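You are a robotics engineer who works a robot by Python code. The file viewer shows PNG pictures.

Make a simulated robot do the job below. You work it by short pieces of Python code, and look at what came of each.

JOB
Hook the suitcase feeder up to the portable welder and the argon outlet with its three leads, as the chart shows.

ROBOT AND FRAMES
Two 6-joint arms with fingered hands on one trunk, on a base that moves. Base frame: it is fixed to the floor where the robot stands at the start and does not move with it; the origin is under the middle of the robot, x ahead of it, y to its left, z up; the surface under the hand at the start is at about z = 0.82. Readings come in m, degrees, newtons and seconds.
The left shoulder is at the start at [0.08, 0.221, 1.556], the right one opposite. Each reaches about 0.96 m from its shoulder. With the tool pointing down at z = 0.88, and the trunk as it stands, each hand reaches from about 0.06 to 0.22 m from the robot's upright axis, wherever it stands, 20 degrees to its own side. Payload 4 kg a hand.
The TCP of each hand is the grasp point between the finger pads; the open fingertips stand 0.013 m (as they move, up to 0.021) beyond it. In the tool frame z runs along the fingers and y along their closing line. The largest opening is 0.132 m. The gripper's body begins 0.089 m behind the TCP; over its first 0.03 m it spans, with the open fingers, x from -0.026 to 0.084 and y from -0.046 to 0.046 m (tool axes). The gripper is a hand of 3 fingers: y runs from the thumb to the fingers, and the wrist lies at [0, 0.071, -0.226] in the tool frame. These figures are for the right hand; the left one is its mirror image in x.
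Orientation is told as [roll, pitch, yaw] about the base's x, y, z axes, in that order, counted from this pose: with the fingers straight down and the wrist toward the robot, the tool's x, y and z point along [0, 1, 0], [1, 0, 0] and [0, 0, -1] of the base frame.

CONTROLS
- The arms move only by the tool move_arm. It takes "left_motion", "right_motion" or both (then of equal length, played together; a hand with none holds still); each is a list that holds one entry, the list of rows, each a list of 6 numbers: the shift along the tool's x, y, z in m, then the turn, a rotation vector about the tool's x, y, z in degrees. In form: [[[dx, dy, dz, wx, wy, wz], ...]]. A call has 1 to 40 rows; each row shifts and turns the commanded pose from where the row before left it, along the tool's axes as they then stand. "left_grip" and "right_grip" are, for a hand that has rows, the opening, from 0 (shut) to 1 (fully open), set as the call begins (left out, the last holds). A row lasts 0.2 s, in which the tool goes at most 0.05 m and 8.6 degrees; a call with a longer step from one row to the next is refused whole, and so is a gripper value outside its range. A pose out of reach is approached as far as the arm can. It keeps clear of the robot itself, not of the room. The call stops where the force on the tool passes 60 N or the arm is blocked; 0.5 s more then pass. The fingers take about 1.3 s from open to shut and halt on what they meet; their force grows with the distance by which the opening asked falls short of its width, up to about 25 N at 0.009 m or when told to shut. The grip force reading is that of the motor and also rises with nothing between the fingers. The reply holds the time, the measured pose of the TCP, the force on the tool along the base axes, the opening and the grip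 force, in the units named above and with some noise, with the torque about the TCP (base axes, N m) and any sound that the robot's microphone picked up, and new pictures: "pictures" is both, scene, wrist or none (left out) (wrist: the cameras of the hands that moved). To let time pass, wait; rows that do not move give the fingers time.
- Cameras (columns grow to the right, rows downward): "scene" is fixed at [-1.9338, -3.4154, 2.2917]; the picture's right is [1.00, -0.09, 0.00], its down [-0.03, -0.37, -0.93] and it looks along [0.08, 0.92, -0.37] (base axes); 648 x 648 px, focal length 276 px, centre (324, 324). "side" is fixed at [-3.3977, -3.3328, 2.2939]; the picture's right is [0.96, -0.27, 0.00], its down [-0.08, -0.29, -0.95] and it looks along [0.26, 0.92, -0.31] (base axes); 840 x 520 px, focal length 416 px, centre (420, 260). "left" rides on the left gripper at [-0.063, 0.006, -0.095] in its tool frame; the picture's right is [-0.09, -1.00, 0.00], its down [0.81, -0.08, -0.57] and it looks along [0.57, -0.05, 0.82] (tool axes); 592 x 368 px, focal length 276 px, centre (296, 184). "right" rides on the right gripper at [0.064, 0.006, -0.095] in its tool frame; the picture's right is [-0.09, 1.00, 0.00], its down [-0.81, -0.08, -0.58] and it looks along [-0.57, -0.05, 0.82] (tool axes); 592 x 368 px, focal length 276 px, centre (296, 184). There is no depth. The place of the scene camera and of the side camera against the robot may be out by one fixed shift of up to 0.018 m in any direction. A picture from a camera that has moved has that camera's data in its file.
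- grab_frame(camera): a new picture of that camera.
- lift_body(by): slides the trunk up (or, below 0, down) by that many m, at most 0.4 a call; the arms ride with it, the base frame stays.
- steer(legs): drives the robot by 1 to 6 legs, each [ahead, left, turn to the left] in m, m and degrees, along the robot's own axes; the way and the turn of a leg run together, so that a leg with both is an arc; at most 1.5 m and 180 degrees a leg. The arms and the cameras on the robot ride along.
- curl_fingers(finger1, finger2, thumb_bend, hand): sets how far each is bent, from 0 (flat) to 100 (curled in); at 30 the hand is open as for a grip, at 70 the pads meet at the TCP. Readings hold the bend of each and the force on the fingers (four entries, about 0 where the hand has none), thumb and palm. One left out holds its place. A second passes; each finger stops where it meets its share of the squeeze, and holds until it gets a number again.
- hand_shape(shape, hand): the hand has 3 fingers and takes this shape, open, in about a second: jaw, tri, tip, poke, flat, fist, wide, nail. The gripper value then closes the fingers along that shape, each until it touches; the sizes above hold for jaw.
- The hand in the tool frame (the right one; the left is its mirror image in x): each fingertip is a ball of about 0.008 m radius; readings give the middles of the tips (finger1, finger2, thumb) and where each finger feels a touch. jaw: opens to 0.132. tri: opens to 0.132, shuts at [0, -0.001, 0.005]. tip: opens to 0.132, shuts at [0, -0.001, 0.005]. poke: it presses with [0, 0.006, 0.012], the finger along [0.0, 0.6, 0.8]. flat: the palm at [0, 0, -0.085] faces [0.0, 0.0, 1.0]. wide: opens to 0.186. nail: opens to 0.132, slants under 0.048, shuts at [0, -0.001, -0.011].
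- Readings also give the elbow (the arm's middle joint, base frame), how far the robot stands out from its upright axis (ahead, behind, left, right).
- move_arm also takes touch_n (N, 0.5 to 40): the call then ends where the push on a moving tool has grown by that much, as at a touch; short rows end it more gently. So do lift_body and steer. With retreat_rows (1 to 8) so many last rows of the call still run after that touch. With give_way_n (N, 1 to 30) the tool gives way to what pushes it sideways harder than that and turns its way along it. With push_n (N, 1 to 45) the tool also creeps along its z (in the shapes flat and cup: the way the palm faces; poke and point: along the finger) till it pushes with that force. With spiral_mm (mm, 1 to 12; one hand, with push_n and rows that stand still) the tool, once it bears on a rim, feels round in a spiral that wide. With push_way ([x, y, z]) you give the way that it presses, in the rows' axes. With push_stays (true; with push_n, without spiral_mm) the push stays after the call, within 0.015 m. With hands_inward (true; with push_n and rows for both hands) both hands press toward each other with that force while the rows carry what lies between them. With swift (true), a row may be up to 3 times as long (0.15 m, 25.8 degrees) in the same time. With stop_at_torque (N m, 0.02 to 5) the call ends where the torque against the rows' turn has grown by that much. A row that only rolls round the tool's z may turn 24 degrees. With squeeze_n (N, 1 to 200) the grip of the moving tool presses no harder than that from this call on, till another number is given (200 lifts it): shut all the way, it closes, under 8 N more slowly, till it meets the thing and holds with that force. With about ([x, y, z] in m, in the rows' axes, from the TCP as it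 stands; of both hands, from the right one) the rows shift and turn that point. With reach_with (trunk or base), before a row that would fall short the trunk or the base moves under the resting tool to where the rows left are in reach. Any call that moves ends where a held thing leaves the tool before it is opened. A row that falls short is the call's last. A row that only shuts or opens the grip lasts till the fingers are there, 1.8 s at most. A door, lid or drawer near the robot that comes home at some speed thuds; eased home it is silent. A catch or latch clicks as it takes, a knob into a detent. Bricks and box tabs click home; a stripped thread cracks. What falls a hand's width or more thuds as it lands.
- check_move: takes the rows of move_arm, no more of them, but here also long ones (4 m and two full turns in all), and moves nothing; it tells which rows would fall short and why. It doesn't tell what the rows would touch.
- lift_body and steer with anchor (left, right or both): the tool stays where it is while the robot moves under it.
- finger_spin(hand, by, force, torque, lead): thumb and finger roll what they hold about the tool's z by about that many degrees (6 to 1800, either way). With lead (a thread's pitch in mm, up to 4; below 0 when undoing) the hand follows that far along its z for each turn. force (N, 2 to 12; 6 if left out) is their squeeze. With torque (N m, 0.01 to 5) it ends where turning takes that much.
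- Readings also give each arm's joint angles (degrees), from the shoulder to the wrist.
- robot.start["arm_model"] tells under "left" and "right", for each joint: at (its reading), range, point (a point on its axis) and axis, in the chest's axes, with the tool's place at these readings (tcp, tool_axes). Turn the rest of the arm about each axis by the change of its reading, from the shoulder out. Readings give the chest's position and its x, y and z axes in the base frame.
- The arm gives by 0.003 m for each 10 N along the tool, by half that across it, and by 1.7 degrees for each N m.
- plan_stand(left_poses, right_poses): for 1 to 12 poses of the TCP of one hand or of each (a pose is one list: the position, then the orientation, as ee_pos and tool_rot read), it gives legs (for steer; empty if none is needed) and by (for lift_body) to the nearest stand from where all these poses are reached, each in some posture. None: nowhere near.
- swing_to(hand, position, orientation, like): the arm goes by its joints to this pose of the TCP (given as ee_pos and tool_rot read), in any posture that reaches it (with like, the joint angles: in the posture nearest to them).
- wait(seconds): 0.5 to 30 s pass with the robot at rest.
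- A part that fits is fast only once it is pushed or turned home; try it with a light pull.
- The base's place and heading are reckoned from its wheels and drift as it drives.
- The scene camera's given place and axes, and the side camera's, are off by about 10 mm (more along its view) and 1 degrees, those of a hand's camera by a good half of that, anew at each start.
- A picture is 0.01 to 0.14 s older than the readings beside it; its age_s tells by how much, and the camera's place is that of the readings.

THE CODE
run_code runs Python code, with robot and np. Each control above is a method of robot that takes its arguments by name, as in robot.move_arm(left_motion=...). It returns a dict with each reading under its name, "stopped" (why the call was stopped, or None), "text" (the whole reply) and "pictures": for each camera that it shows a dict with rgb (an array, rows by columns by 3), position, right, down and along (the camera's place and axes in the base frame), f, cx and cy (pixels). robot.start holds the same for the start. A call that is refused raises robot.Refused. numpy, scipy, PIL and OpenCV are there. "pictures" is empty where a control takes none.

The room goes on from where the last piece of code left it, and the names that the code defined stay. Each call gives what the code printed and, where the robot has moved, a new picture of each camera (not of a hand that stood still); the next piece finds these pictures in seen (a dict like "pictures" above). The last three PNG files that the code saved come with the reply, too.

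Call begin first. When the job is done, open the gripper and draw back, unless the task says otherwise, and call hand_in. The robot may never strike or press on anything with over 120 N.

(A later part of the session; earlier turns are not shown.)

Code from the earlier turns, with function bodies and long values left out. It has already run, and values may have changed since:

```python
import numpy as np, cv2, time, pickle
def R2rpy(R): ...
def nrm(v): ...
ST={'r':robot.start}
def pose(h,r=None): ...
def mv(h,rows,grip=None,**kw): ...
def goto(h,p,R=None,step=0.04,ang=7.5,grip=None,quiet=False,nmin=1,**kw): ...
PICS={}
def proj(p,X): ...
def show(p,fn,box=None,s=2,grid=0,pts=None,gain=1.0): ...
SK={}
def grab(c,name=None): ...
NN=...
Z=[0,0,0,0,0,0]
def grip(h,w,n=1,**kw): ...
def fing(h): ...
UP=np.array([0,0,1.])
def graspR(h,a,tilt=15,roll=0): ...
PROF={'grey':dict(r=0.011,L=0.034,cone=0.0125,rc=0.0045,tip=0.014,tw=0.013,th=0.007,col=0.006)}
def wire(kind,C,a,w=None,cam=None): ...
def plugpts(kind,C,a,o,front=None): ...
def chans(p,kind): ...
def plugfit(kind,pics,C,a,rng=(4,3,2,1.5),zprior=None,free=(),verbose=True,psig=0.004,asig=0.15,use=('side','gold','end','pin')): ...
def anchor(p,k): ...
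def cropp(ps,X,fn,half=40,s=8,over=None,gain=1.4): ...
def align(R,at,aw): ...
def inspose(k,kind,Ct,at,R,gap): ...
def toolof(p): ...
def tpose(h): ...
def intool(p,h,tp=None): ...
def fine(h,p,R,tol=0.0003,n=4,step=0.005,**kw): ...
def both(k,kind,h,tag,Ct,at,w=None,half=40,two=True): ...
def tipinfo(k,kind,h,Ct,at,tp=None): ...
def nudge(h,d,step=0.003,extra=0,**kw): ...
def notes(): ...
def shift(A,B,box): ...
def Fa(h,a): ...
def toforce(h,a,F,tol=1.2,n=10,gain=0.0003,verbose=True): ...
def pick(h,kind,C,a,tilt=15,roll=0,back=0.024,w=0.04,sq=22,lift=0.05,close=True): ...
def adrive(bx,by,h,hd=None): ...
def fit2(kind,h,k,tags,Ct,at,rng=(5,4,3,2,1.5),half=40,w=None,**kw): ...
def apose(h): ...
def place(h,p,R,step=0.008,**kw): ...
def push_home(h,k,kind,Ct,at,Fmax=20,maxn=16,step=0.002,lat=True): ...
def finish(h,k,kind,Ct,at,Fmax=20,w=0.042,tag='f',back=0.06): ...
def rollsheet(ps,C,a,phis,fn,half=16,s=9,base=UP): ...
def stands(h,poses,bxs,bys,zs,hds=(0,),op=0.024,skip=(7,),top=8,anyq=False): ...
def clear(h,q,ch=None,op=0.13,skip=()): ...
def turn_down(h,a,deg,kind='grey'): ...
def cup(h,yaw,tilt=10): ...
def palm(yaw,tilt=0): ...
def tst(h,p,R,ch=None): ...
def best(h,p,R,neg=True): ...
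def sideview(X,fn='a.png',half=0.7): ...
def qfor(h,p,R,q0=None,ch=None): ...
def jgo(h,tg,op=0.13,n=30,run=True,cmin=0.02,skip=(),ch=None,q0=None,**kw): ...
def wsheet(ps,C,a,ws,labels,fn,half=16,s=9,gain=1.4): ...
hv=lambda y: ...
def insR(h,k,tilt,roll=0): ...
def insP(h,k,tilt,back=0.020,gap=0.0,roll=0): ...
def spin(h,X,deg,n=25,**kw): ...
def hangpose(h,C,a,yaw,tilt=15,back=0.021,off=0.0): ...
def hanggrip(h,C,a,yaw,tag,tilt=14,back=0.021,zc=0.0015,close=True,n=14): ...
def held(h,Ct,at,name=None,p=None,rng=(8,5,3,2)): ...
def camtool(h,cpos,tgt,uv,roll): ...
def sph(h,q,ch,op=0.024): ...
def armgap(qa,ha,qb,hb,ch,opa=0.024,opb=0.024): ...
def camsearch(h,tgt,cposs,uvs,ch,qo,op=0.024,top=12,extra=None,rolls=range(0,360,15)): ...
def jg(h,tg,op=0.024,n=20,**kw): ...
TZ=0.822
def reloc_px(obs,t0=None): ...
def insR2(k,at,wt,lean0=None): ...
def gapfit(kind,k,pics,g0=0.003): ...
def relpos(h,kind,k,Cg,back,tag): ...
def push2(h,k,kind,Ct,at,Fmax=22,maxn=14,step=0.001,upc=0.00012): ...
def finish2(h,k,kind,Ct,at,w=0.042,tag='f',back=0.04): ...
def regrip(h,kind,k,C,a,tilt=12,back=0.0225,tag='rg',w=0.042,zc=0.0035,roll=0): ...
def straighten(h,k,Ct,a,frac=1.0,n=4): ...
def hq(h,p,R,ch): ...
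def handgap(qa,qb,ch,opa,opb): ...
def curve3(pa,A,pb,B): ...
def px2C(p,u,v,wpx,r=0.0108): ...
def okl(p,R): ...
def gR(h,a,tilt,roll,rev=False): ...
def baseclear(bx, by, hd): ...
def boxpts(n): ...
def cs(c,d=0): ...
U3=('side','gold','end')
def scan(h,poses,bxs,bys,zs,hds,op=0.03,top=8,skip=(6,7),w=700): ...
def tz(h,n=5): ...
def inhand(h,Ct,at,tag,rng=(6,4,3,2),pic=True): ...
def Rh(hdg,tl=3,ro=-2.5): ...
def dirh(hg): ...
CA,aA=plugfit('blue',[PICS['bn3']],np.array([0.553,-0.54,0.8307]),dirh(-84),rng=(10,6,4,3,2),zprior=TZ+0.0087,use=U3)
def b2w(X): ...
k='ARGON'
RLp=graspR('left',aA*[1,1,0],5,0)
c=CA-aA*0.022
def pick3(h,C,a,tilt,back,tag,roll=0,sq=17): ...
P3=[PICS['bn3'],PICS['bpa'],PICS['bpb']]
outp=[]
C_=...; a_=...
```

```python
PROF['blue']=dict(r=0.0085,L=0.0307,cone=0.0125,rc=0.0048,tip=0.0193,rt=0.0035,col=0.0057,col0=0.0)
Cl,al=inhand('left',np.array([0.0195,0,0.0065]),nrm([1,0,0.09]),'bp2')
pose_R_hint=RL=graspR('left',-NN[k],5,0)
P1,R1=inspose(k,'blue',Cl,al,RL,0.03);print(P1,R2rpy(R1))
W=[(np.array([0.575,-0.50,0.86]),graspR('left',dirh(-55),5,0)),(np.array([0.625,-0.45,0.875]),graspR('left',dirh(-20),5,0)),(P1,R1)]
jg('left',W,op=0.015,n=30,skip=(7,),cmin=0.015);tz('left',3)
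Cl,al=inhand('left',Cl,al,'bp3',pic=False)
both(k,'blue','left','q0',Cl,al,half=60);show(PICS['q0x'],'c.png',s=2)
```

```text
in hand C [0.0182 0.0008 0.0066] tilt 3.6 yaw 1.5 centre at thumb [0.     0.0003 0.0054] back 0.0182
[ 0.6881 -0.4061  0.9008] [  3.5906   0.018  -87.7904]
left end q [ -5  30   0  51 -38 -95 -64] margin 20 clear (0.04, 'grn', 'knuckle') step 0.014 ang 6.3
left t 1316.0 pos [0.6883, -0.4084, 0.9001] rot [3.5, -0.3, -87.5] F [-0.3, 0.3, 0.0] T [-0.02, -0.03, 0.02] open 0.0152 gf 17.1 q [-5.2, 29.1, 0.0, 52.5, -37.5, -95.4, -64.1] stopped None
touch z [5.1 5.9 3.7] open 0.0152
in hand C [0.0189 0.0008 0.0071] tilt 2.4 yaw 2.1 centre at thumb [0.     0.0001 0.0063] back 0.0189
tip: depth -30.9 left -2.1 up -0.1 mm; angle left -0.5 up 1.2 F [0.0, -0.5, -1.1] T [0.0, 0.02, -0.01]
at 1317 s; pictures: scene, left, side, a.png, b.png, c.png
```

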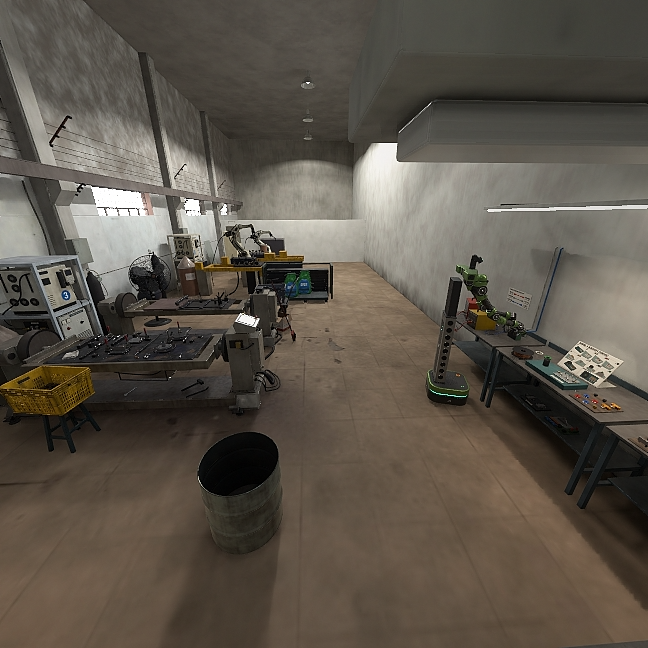

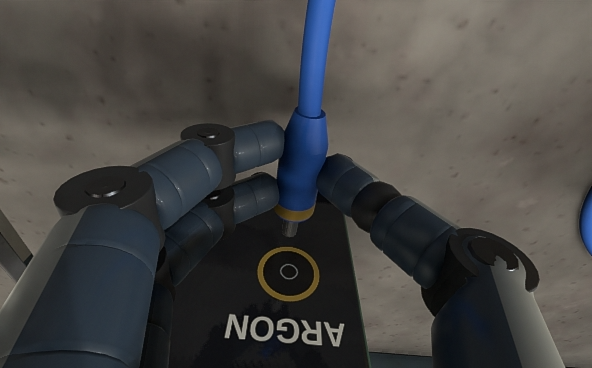

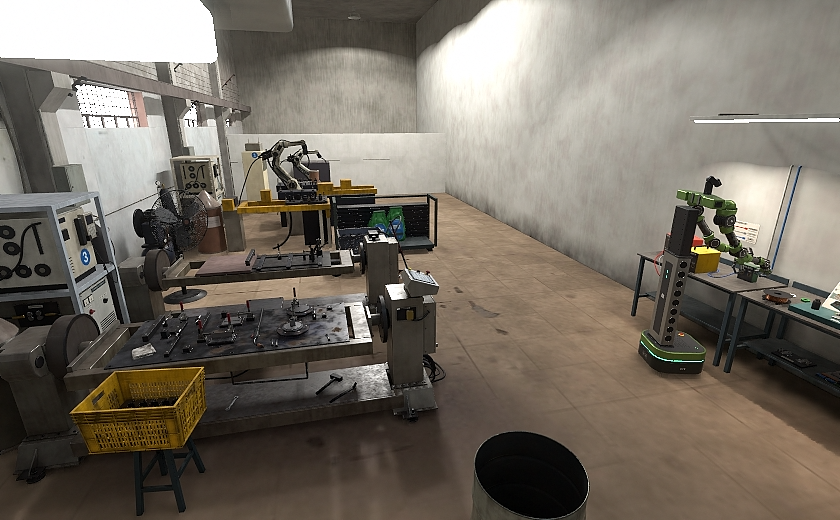

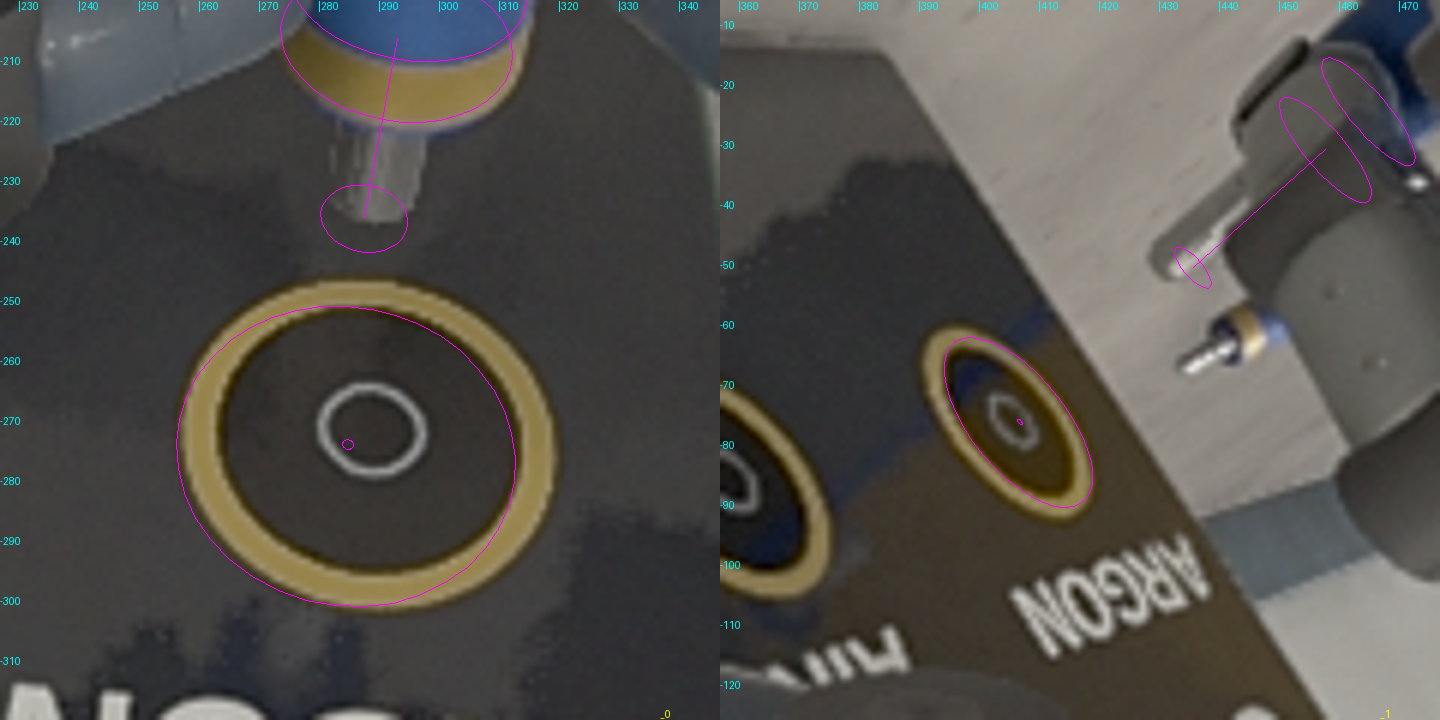

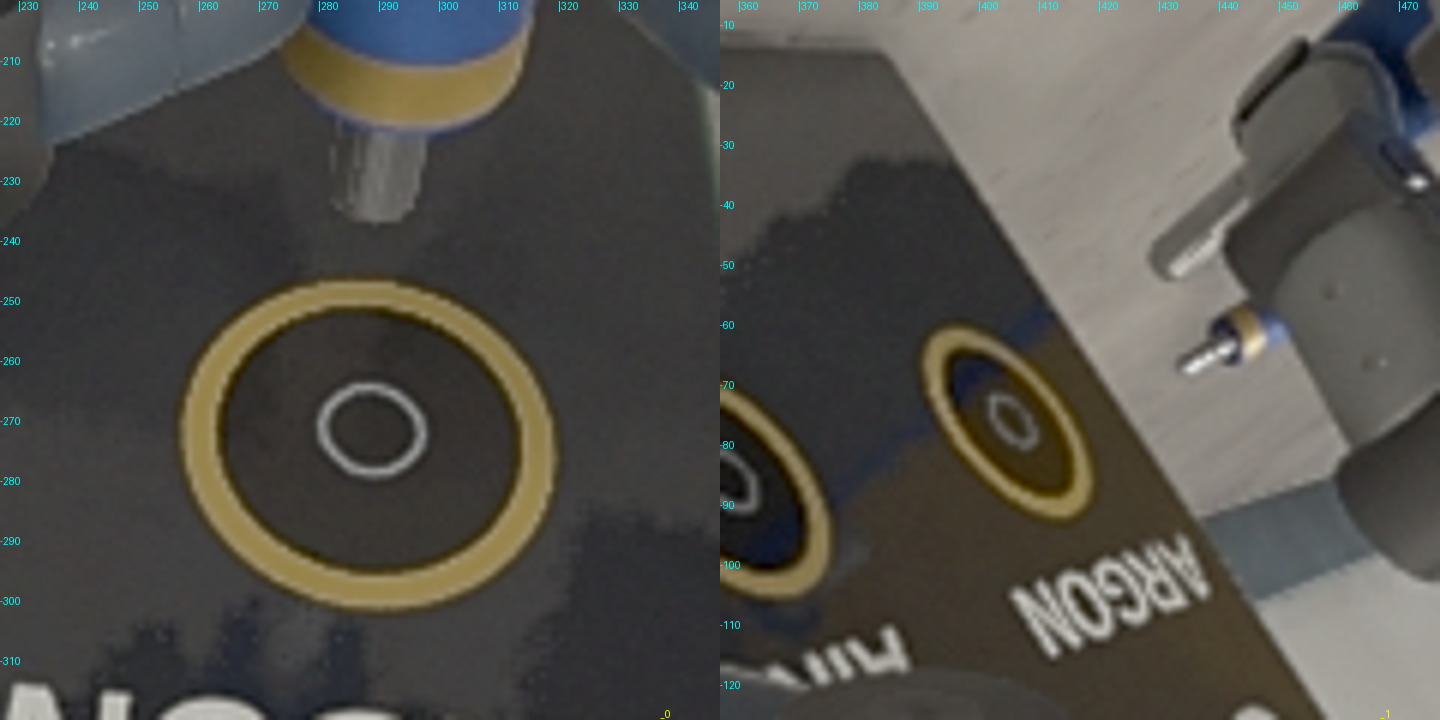

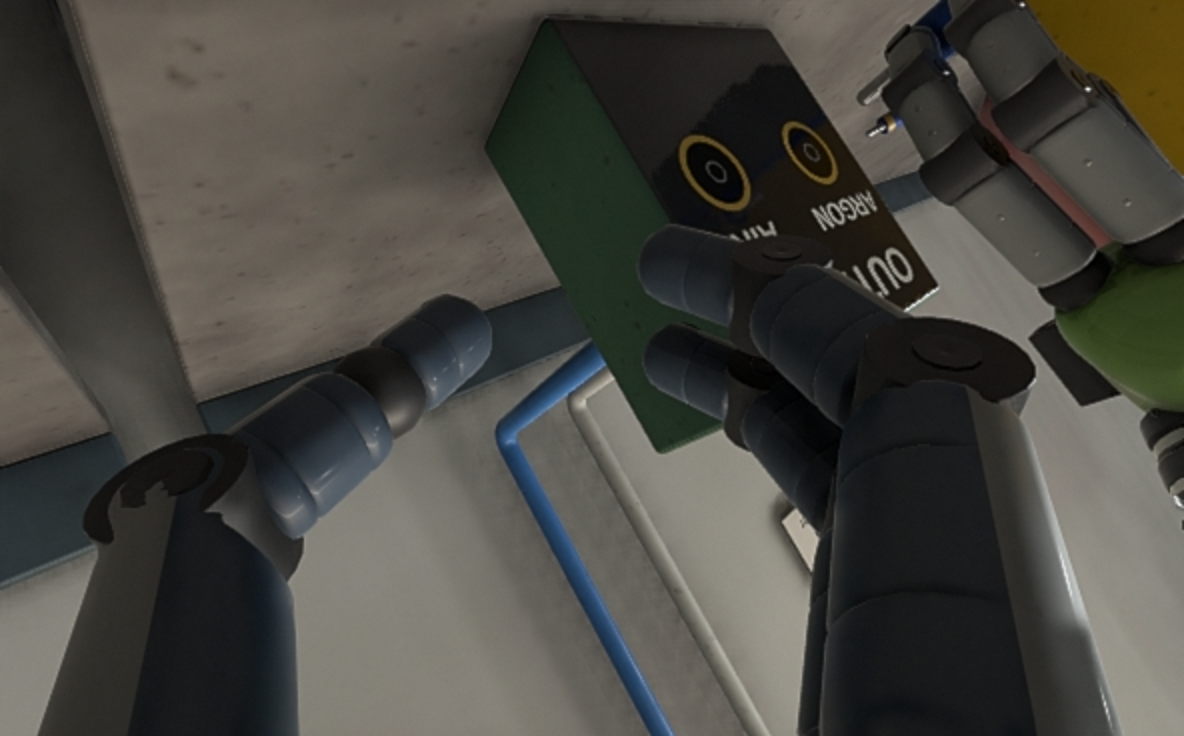

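```python
def tri2(pa,uva,pb,uvb):
    A=np.zeros((3,3));b=np.zeros(3);L=[]
    for p,uv,w in((pa,uva,1/0.15**2),(pb,uvb,1/0.27**2)):
        d=nrm(p['along']+p['right']*(uv[0]-p['cx'])/p['f']+p['down']*(uv[1]-p['cy'])/p['f']);M=(np.eye(3)-np.outer(d,d))*w;A+=M;b+=M@p['position']
    X=np.linalg.solve(A,b);return X,proj(pa,X)-uva,proj(pb,X)-uvb
def rel(k,tag,to,tx,ho,hx):
    A,B=PICS[tag+'o'],dict(PICS[tag+'x'])
    H,_,e=tri2(A,np.array(ho),B,np.array(hx));dA=nrm(A['along']+A['right']*(ho[0]-A['cx'])/A['f']+A['down']*(ho[1]-A['cy'])/A['f'])
    H=A['position']+dA*((H-A['position'])@dA);sh=proj(B,H)-hx
    T,e1,e2=tri2(A,np.array(to),B,np.array(tx)+sh);aw=-NN[k];lf=np.cross(UP,aw);d=T-H
    print('hole',H,'vs SK',np.round((H-SK[k])*1e3,1),'res',np.round(e1,1),np.round(e2,1),'| tip depth %.1f left %.1f up %.1f'%(d@aw*1e3,d@lf*1e3,d[2]*1e3))
    return H,T
H,T=rel(k,'q0',(289.3,232.5),(430.8,50.0),(288.8,271.5),(405.7,76.0))
pp,RR=toolof(PICS['q0o']);Tt=RR.T@(T-pp);print('tip in tool',Tt,'model',Cl+al*0.0193,'axis from thumb centre',nrm(Tt-[0,0.0002,0.0052]))
aw=-NN[k];lf=np.cross(UP,aw)
nudge('left',H-aw*0.005-T,step=0.004,extra=3,touch_n=3);notes()
both(k,'blue','left','q1',Cl,al,half=30)
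```

```text
hole [ 0.757  -0.4034  0.8928] vs SK [ 1.   2.2 -2.6] res [0.  0.2] [ 0.  -0.3] | tip depth -29.6 left -3.3 up -2.0
tip in tool [0.0402 0.0007 0.0126] model [0.0381 0.0015 0.0079] axis from thumb centre [0.9836 0.013  0.18  ]
tip: depth -5.0 left -0.2 up 2.1 mm; angle left -0.5 up 1.2 F [-0.1, 0.7, -0.5] T [-0.01, 0.01, 0.02]
at 1319 s; pictures: scene, left, side, a.png, b.png
```

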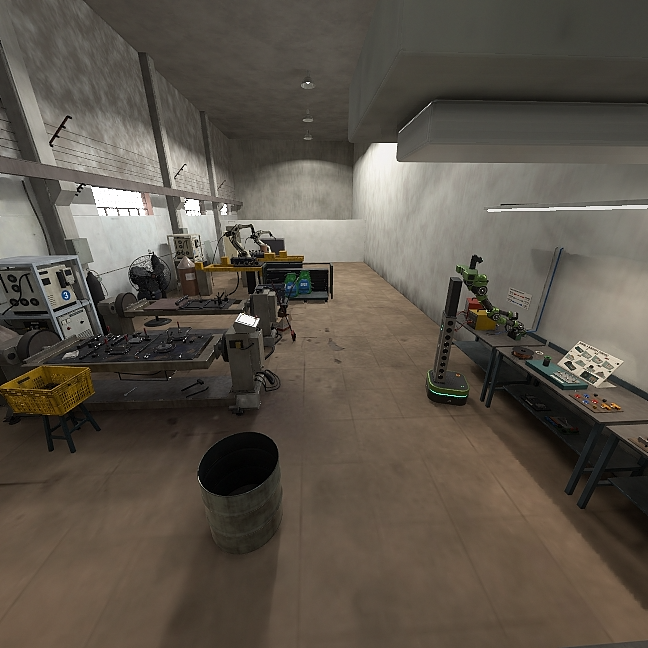

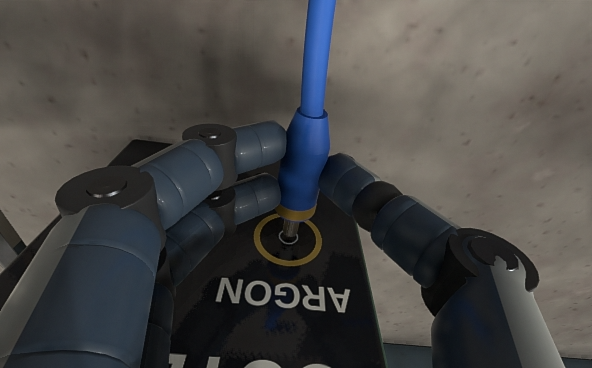

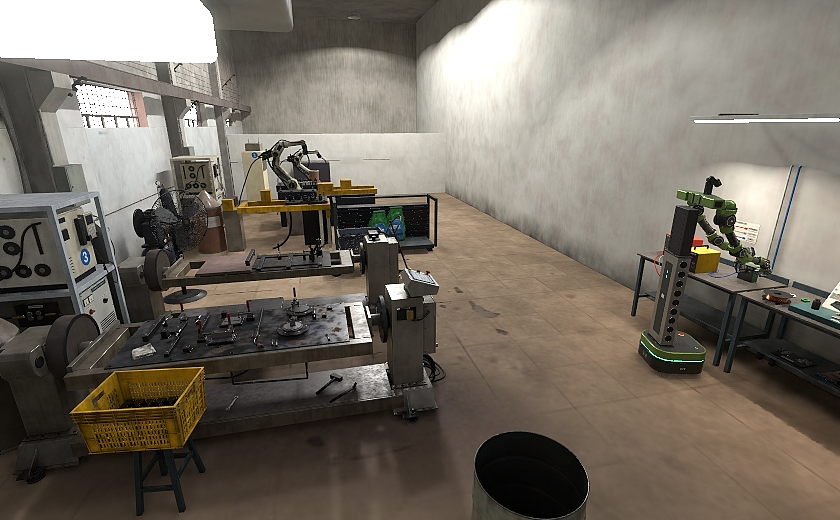

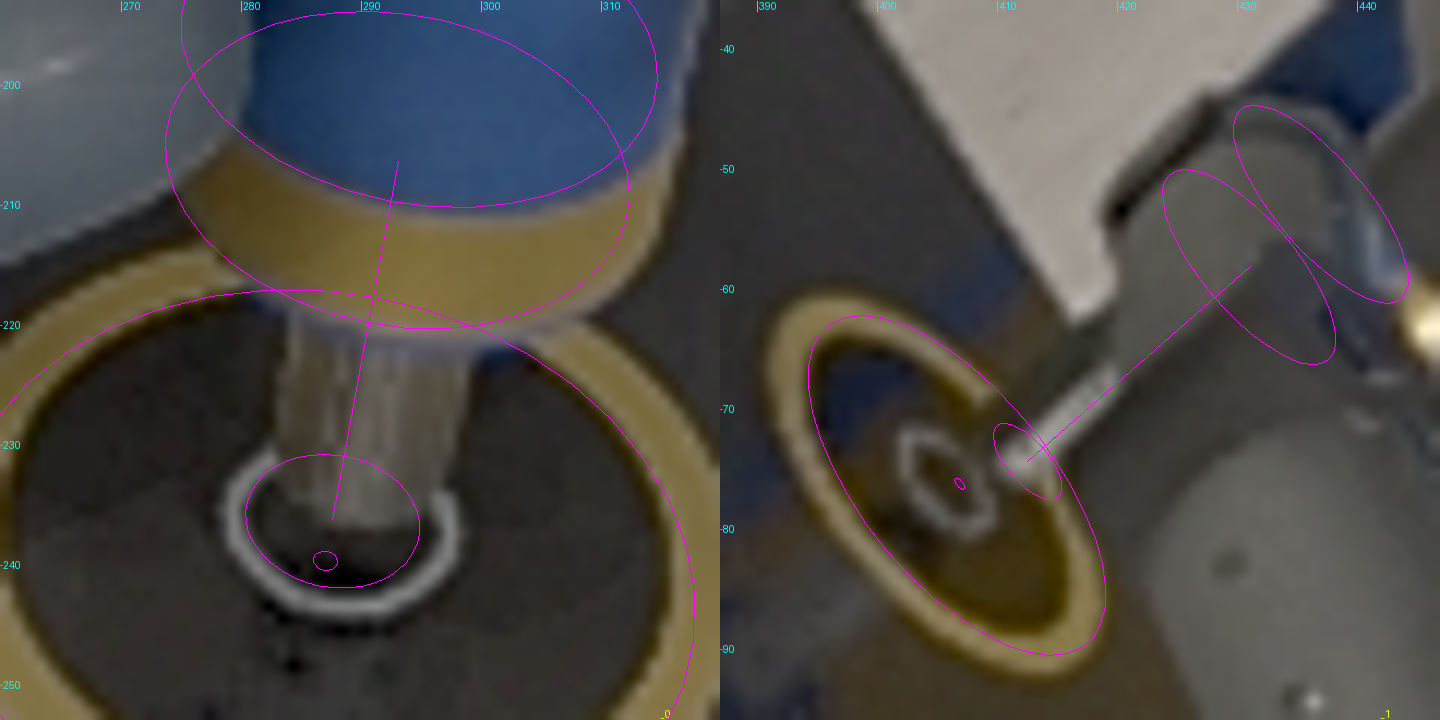

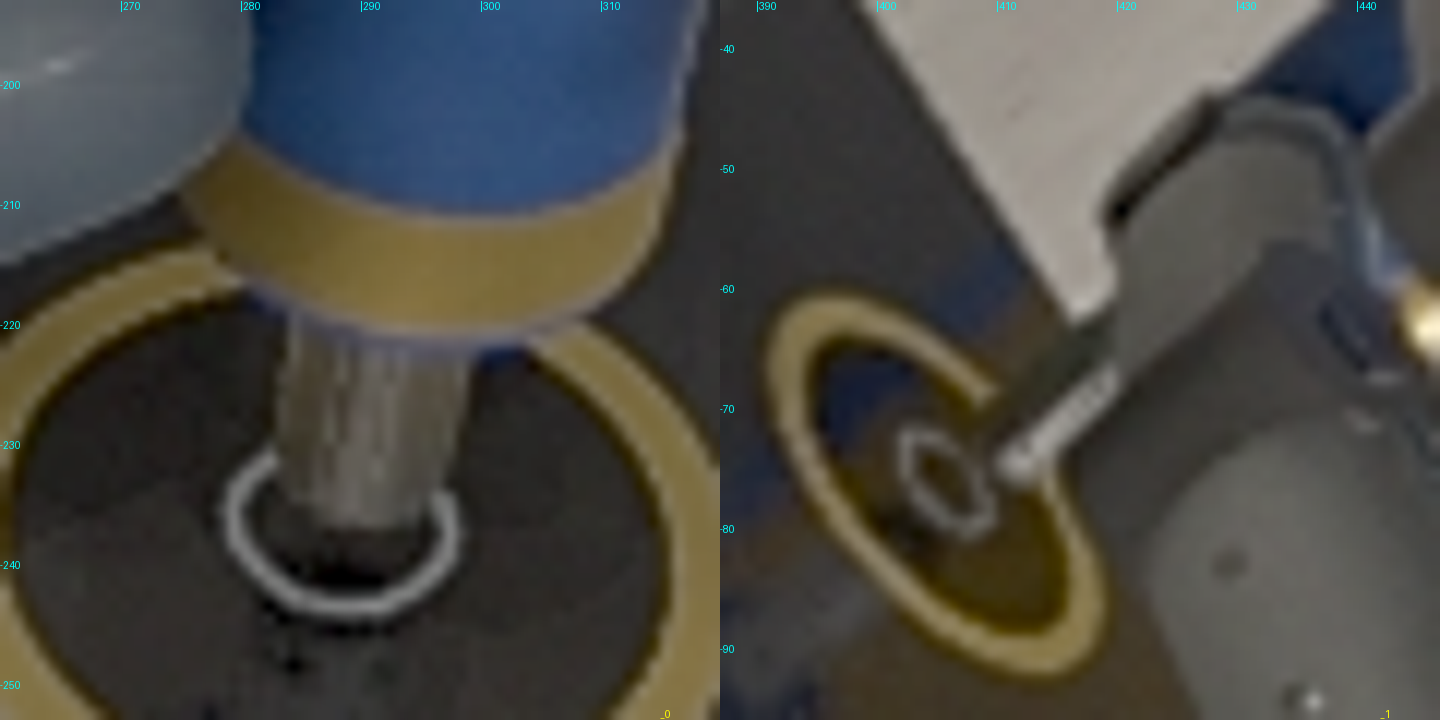

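```python
H,T=rel(k,'q1',(289.7,232.7),(409.8,73.3),(288.3,236.6),(405.8,76.1))
d=H-T;d-=aw*(d@aw);nudge('left',d,step=0.001,extra=2)
def feed(h,k,Ct,at,n,lim=6,tn=4):
    aw=-NN[k]
    for i in range(n):
        r=nudge(h,aw*0.001,step=0.001,extra=2,touch_n=tn);notes()
        tipinfo(k,'blue',h,Ct,at)
        if r['stopped'] or Fa(h,aw)>lim: break
feed('left',k,Cl,al,9)
both(k,'blue','left','q2',Cl,al,half=30);tz('left',2)
```

```text
hole [ 0.7559 -0.405   0.8933] vs SK [-0.   0.5 -2.1] res [ 0.  -0.2] [-0.1  0.4] | tip depth -3.8 left 0.3 up 0.6
tip: depth -5.5 left 0.2 up 0.9 mm; angle left -0.5 up 1.2 F [-0.5, -0.7, -0.4] T [-0.02, 0.01, 0.04]
tip: depth -3.8 left 0.7 up 0.6 mm; angle left -0.5 up 1.3 F [-0.4, -0.3, -0.4] T [0.01, -0.01, -0.01]
tip: depth -2.2 left 1.9 up 0.6 mm; angle left -0.5 up 1.3 F [0.5, 0.1, -0.5] T [0.0, -0.06, 0.03]
tip: depth -1.9 left 0.3 up 0.9 mm; angle left -0.5 up 1.2 F [0.3, 0.0, 0.4] T [-0.07, -0.02, 0.0]
tip: depth -0.4 left 1.0 up 2.0 mm; angle left -0.5 up 1.3 F [1.2, 0.1, -1.7] T [-0.02, -0.01, -0.02]
tip: depth 0.8 left 1.7 up 1.3 mm; angle left -0.5 up 1.2 F [-0.6, 0.4, 0.0] T [0.01, -0.06, -0.03]
tip: depth 0.9 left 1.7 up 1.4 mm; angle left -0.5 up 1.2 F [0.3, -0.1, 0.1] T [0.03, 0.02, 0.0]
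tip: depth 1.7 left 1.6 up 1.2 mm; angle left -0.5 up 1.1 F [-0.1, -0.3, -0.5] T [-0.02, 0.02, -0.02]
tip: depth 2.4 left 0.9 up 1.5 mm; angle left -0.5 up 1.2 F [-1.7, -0.5, -0.6] T [0.0, 0.03, 0.0]
tip: depth 2.4 left 0.9 up 1.5 mm; angle left -0.5 up 1.2 F [-1.7, -0.5, -0.6] T [0.0, 0.03, 0.0]
touch z [4.6 5.7 4.1] open 0.0147
at 1330 s; pictures: scene, left, side, a.png, b.png
```

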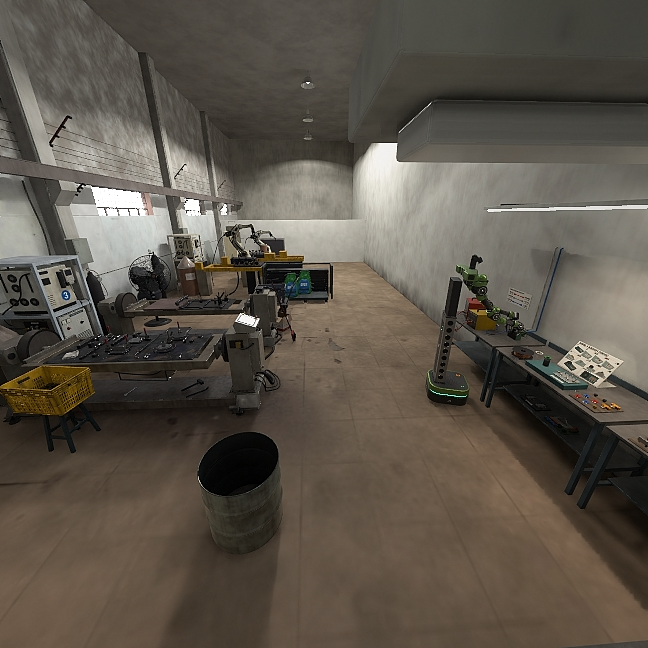

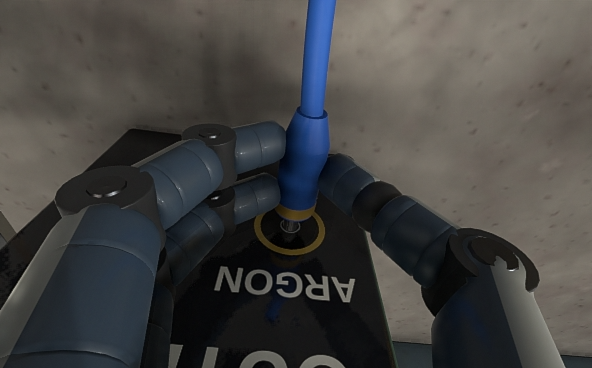

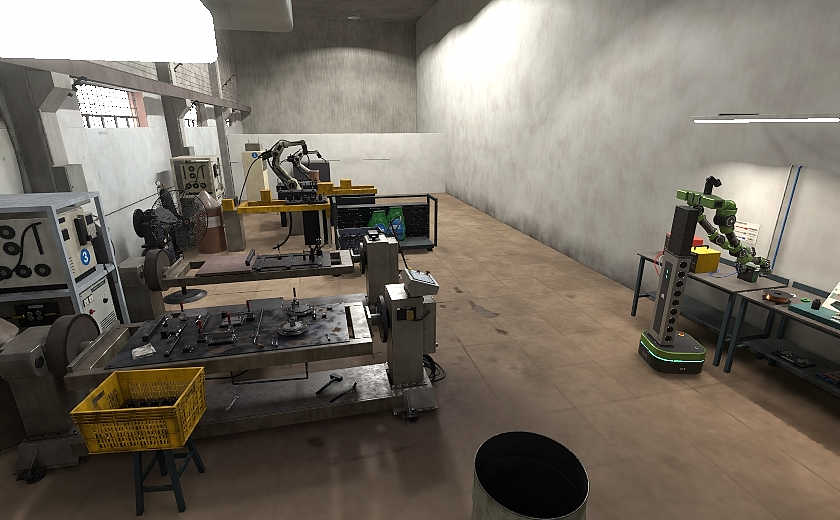

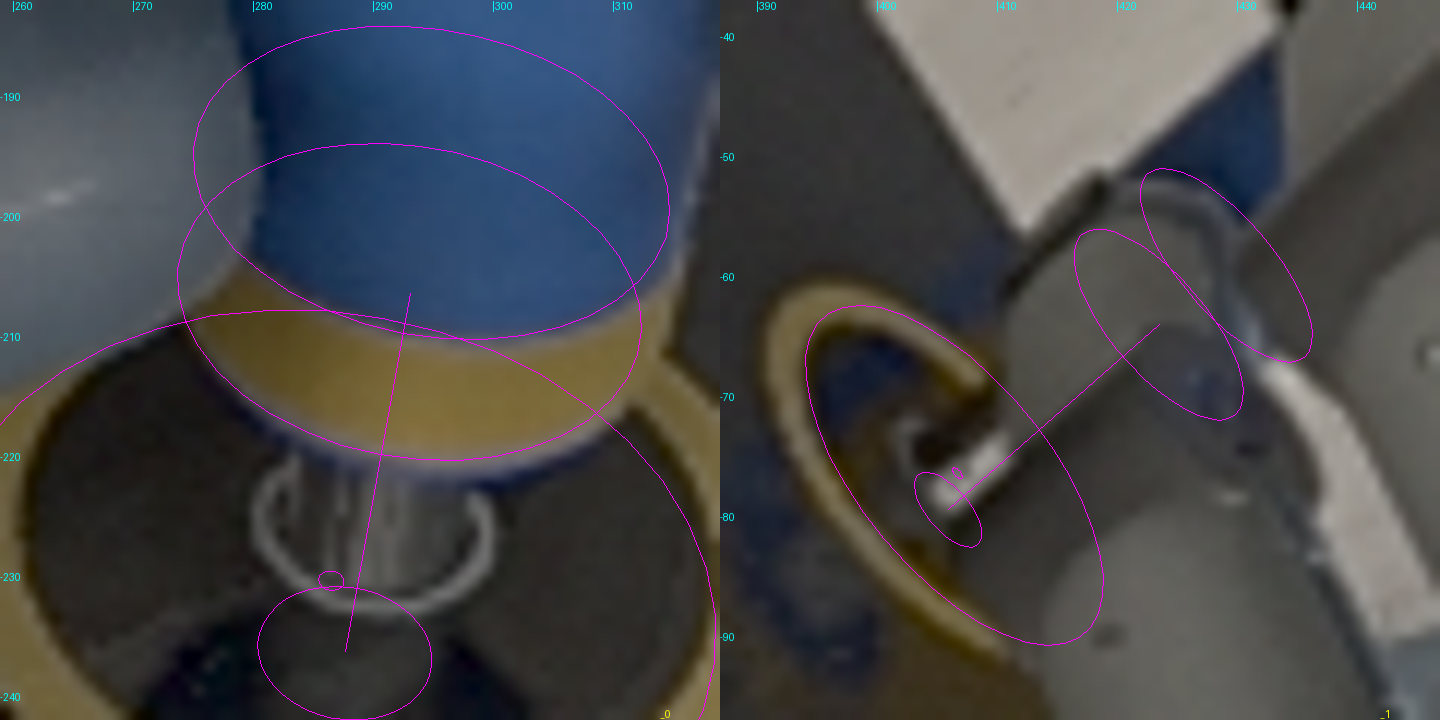

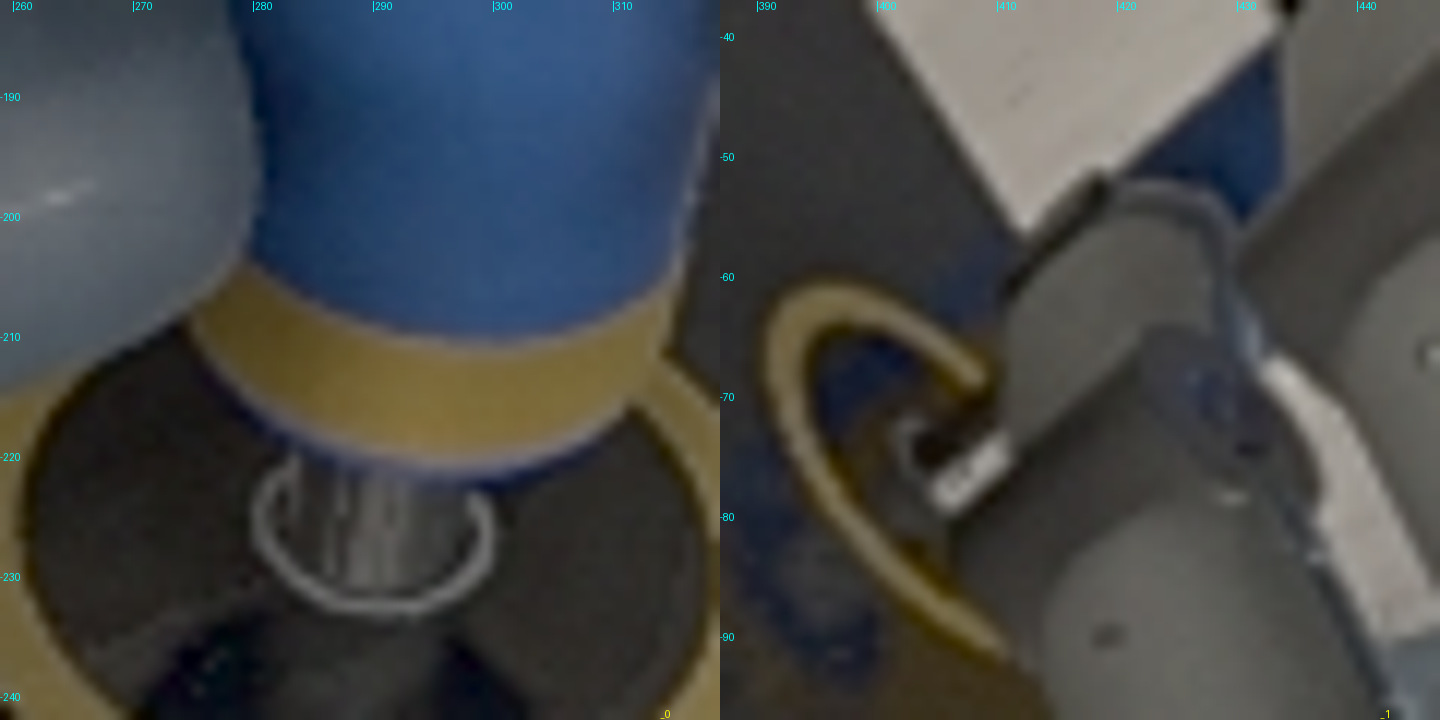

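```python
def push3(h,k,Ct,at,dmax,Fmax=10,maxn=14,upc=0.00012):
    for i in range(maxn):
        s=push2(h,k,'blue',Ct,at,Fmax=Fmax,maxn=1,upc=upc)
        pp,RR=tpose(h);d=(pp+RR@(Ct+at*PROF['blue']['tip'])-SK[k])@(-NN[k])
        if s!='n' or d>dmax or 'snap' in str(ST['r'].get('heard','')): return s,d
    return 'n',d
print(push3('left',k,Cl,al,0.011,Fmax=11,upc=0.00004))
both(k,'blue','left','q3',Cl,al,half=36);tz('left',2);fing('left')
```

```text
tip: depth 2.7 left 1.3 up 2.0 mm; angle left -0.5 up 1.1 F [-2.4, -0.8, -0.8] T [-0.04, 0.05, -0.03]
     Fa 2.4 touch z [0.005, 0.0068, 0.0042] gf 16.6 [8.5, 7.1]
tip: depth 3.7 left 0.6 up 4.0 mm; angle left -0.5 up 1.1 F [-4.3, -0.3, -1.3] T [0.02, 0.04, -0.02]
     Fa 4.3 touch z [0.0046, 0.0064, 0.0041] gf 16.4 [8.5, 6.8]
tip: depth 4.5 left 0.5 up 1.6 mm; angle left -0.4 up 1.1 F [-5.3, -1.3, -0.1] T [0.02, 0.05, -0.03]
     Fa 5.3 touch z [0.0047, 0.0053, 0.0042] gf 17.7 [8.3, 7.2]
tip: depth 6.1 left 0.4 up 0.9 mm; angle left -0.5 up 1.1 F [-4.8, 0.0, 0.2] T [-0.01, -0.01, -0.05]
     Fa 4.8 touch z [0.0045, 0.0066, 0.0042] gf 17.3 [8.7, 6.5]
tip: depth 7.0 left 1.7 up 1.6 mm; angle left -0.7 up 1.0 F [-4.9, -1.4, -1.0] T [-0.03, 0.01, -0.04]
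     Fa 4.9 touch z [0.0048, 0.006, 0.0038] gf 16.7 [8.9, 6.9]
tip: depth 7.0 left 0.8 up 1.6 mm; angle left -0.6 up 1.0 F [-4.8, -2.2, -0.6] T [-0.02, 0.02, -0.03]
     Fa 4.8 touch z [0.0048, 0.0064, 0.004] gf 17.1 [8.8, 7.3]
tip: depth 8.4 left 2.2 up 2.2 mm; angle left -0.6 up 1.1 F [-4.6, 0.3, 0.6] T [0.0, 0.04, -0.05]
     Fa 4.6 touch z [0.0046, 0.0059, 0.0053] gf 17.2 [8.7, 7.2]
tip: depth 9.5 left 1.3 up 2.5 mm; angle left -0.6 up 1.0 F [-6.4, -1.4, -0.7] T [0.0, 0.0, -0.04]
     Fa 6.4 touch z [0.0054, 0.0068, 0.0032] gf 16.6 [8.6, 7.5]
tip: depth 9.6 left 1.1 up 2.7 mm; angle left -0.5 up 0.9 F [-7.8, -0.8, -1.4] T [0.02, 0.03, -0.01]
     Fa 7.8 touch z [0.0059, 0.0057, 0.0046] gf 17.0 [8.3, 6.9]
tip: depth 9.7 left 1.1 up 2.7 mm; angle left -0.5 up 0.9 F [-8.0, -1.2, -1.9] T [-0.01, 0.02, -0.04]
     Fa 8.0 touch z [0.0056, 0.0058, 0.0041] gf 17.1 [8.4, 6.8]
tip: depth 9.4 left 2.0 up 2.1 mm; angle left -0.5 up 0.9 F [-9.6, -2.8, -2.1] T [0.01, 0.07, -0.01]
     Fa 9.6 touch z [0.0059, 0.0054, 0.0048] gf 17.5 [8.2, 7.8]
tip: depth 10.8 left 1.4 up 1.2 mm; angle left -0.6 up 0.8 F [-10.0, -2.0, -0.5] T [-0.02, 0.05, -0.05]
     Fa 10.0 touch z [0.006, 0.006, 0.0042] gf 17.0 [8.2, 8.3]
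tip: depth 11.1 left -0.1 up 1.3 mm; angle left -0.5 up 0.8 F [-12.4, -1.0, -0.4] T [-0.01, 0.03, -0.02]
     Fa 12.4 touch z [0.0055, 0.0059, 0.0033] gf 17.4 [8.1, 8.6]
('max', np.float64(0.011068385670027306))
tip: depth 11.1 left -0.1 up 1.3 mm; angle left -0.5 up 0.8 F [-12.4, -1.0, -0.4] T [-0.01, 0.03, -0.02]
touch z [5.8 6.8 3.7] open 0.0145
left jaw open 0.0145 bend [67.0, 67.0, 65.0] tips [[-0.0123, 0.0128, 0.0055], [0.0112, 0.0141, 0.005], [-0.0001, -0.0151, 0.003]] ff [8.1, 8.5, 0.1, 0.0, 15.0, 0.0] gf 17.3
    left_touch [[-0.0112, 0.0083, 0.0057], [0.0121, 0.009, 0.0068], [0.0, -0.0094, 0.0034]]
at 1345 s; pictures: scene, left, side, a.png, b.png
```

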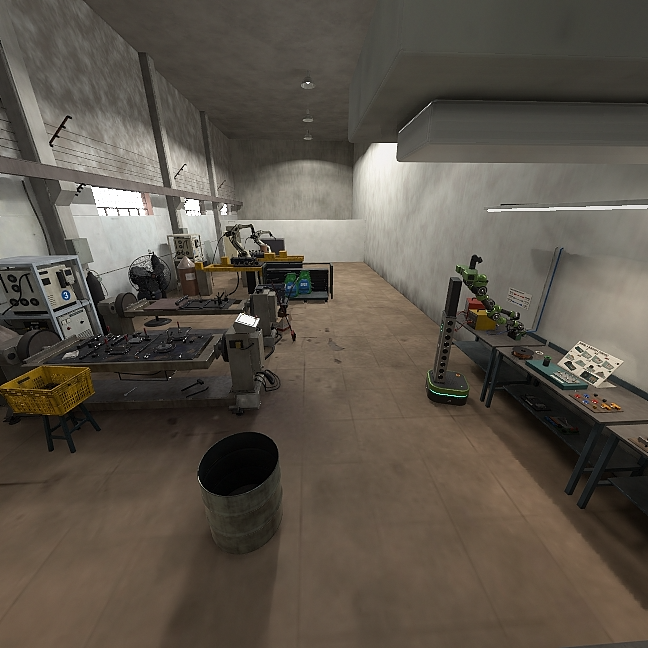

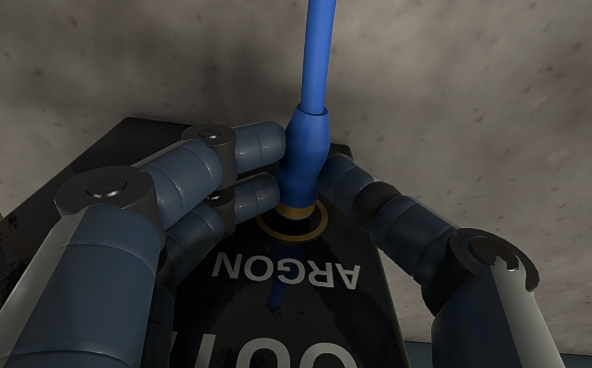

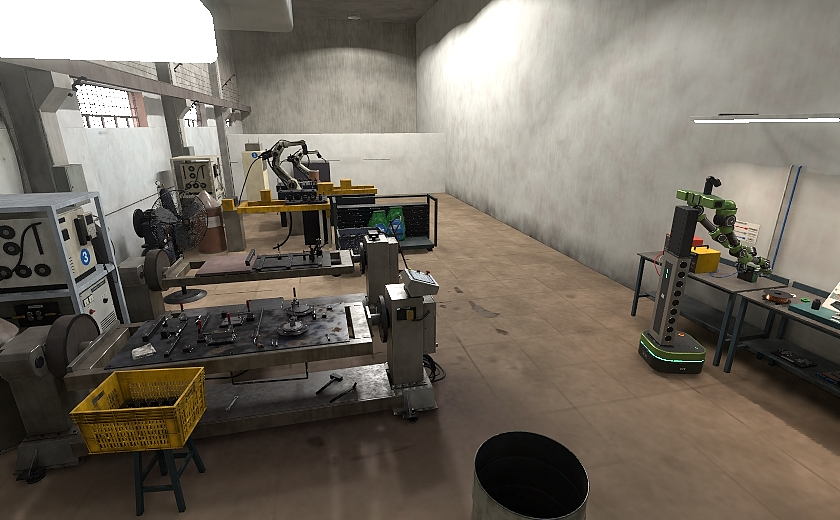

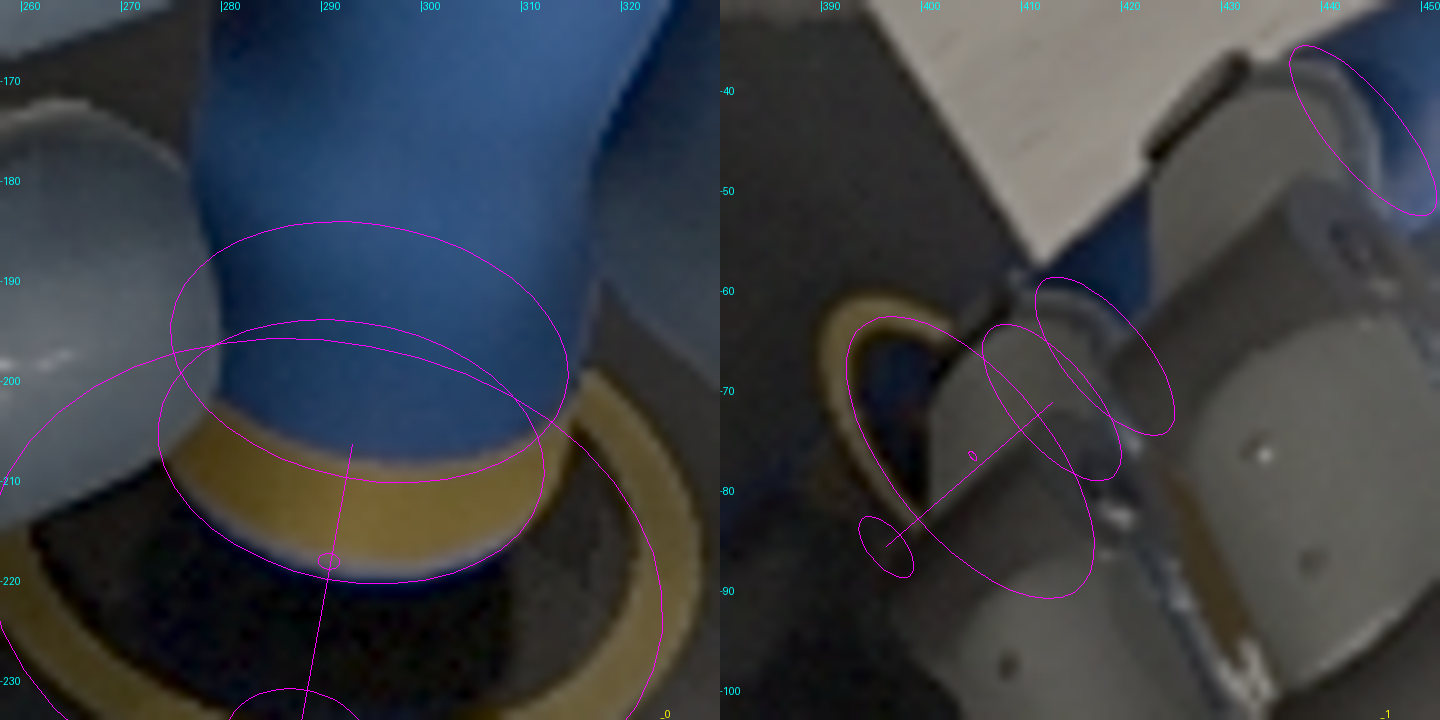

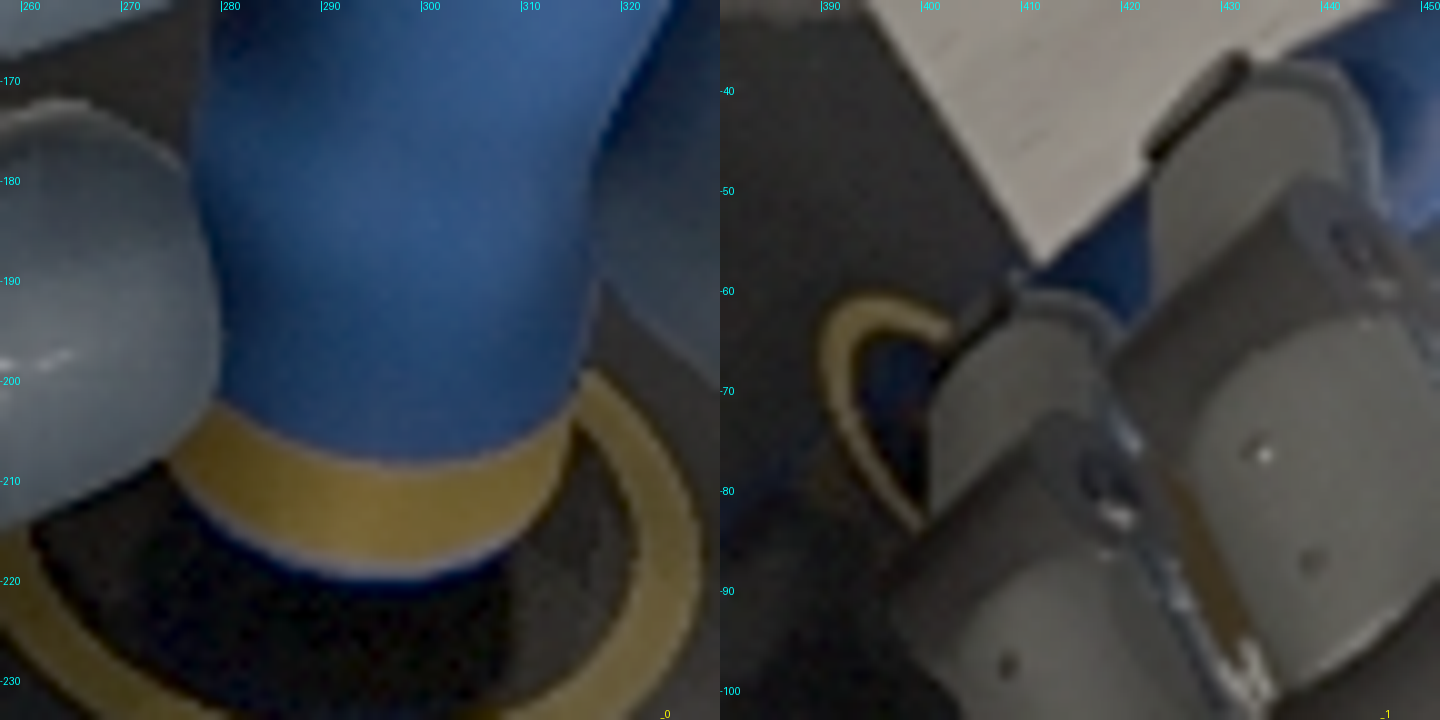

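```python
toforce('left',aw,0,verbose=False,tol=1.5,gain=0.0004);print(ST['r']['left_contact_force'])
grip('left',0.036,squeeze_n=200);fing('left')
pp,RR=pose('left');goto('left',pp-aw*0.008+[0,0,0.022],step=0.006,touch_n=4);notes()
grab('left','g1');grab('right','g1x')
_plugfit=plugfit
def plugfit(kind,*a,**kw):
    if kind=='blue': kw.setdefault('use',U3)
    return _plugfit(kind,*a,**kw)
Cw,aw_=gapfit('blue',k,['g1','g1x'],g0=0.007)
cropp([anchor(PICS['g1'],k),anchor(PICS['g1x'],k)],Cw-aw*0.012,'a.png',half=60,s=6,over=wire('blue',Cw,aw_),gain=1.6)
```

```text
[0.2, 0.3, -1.4]
left jaw open 0.0372 bend [59.0, 59.0, 58.0] tips [[-0.0117, 0.0254, 0.005], [0.0122, 0.0258, 0.0051], [0.0006, -0.0271, 0.004]] ff [0.0, 0.0, 0.0, 0.0, 0.0, 0.0] gf 0.0
left t 1352.1 pos [0.7186, -0.4023, 0.9278] rot [3.6, -0.3, -87.6] F [0.5, -0.2, 0.5] T [0.01, 0.0, 0.0] open 0.0372 gf 0.0 q [-3.6, 34.1, 0.0, 48.6, -37.9, -95.4, -66.1] stopped None
anchor ARGON s 2255 px [ 4.1 -2.3]
anchor ARGON s 1998 px [ 0.2 -2.3]
blue C [ 0.7492 -0.4053  0.8963] a [ 0.9991 -0.0077  0.0428] n [45, 50] med px 0.26 sd mm [0.09 0.12 0.16] deg [0.4 0.5] {}
gap 6.7 left 0.3 up 1.0; ang left -1.2 up 2.5
anchor ARGON s 2255 px [ 4.1 -2.3]
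anchor ARGON s 1998 px [ 0.2 -2.3]
at 1352 s; pictures: scene, left, side, a.png
```

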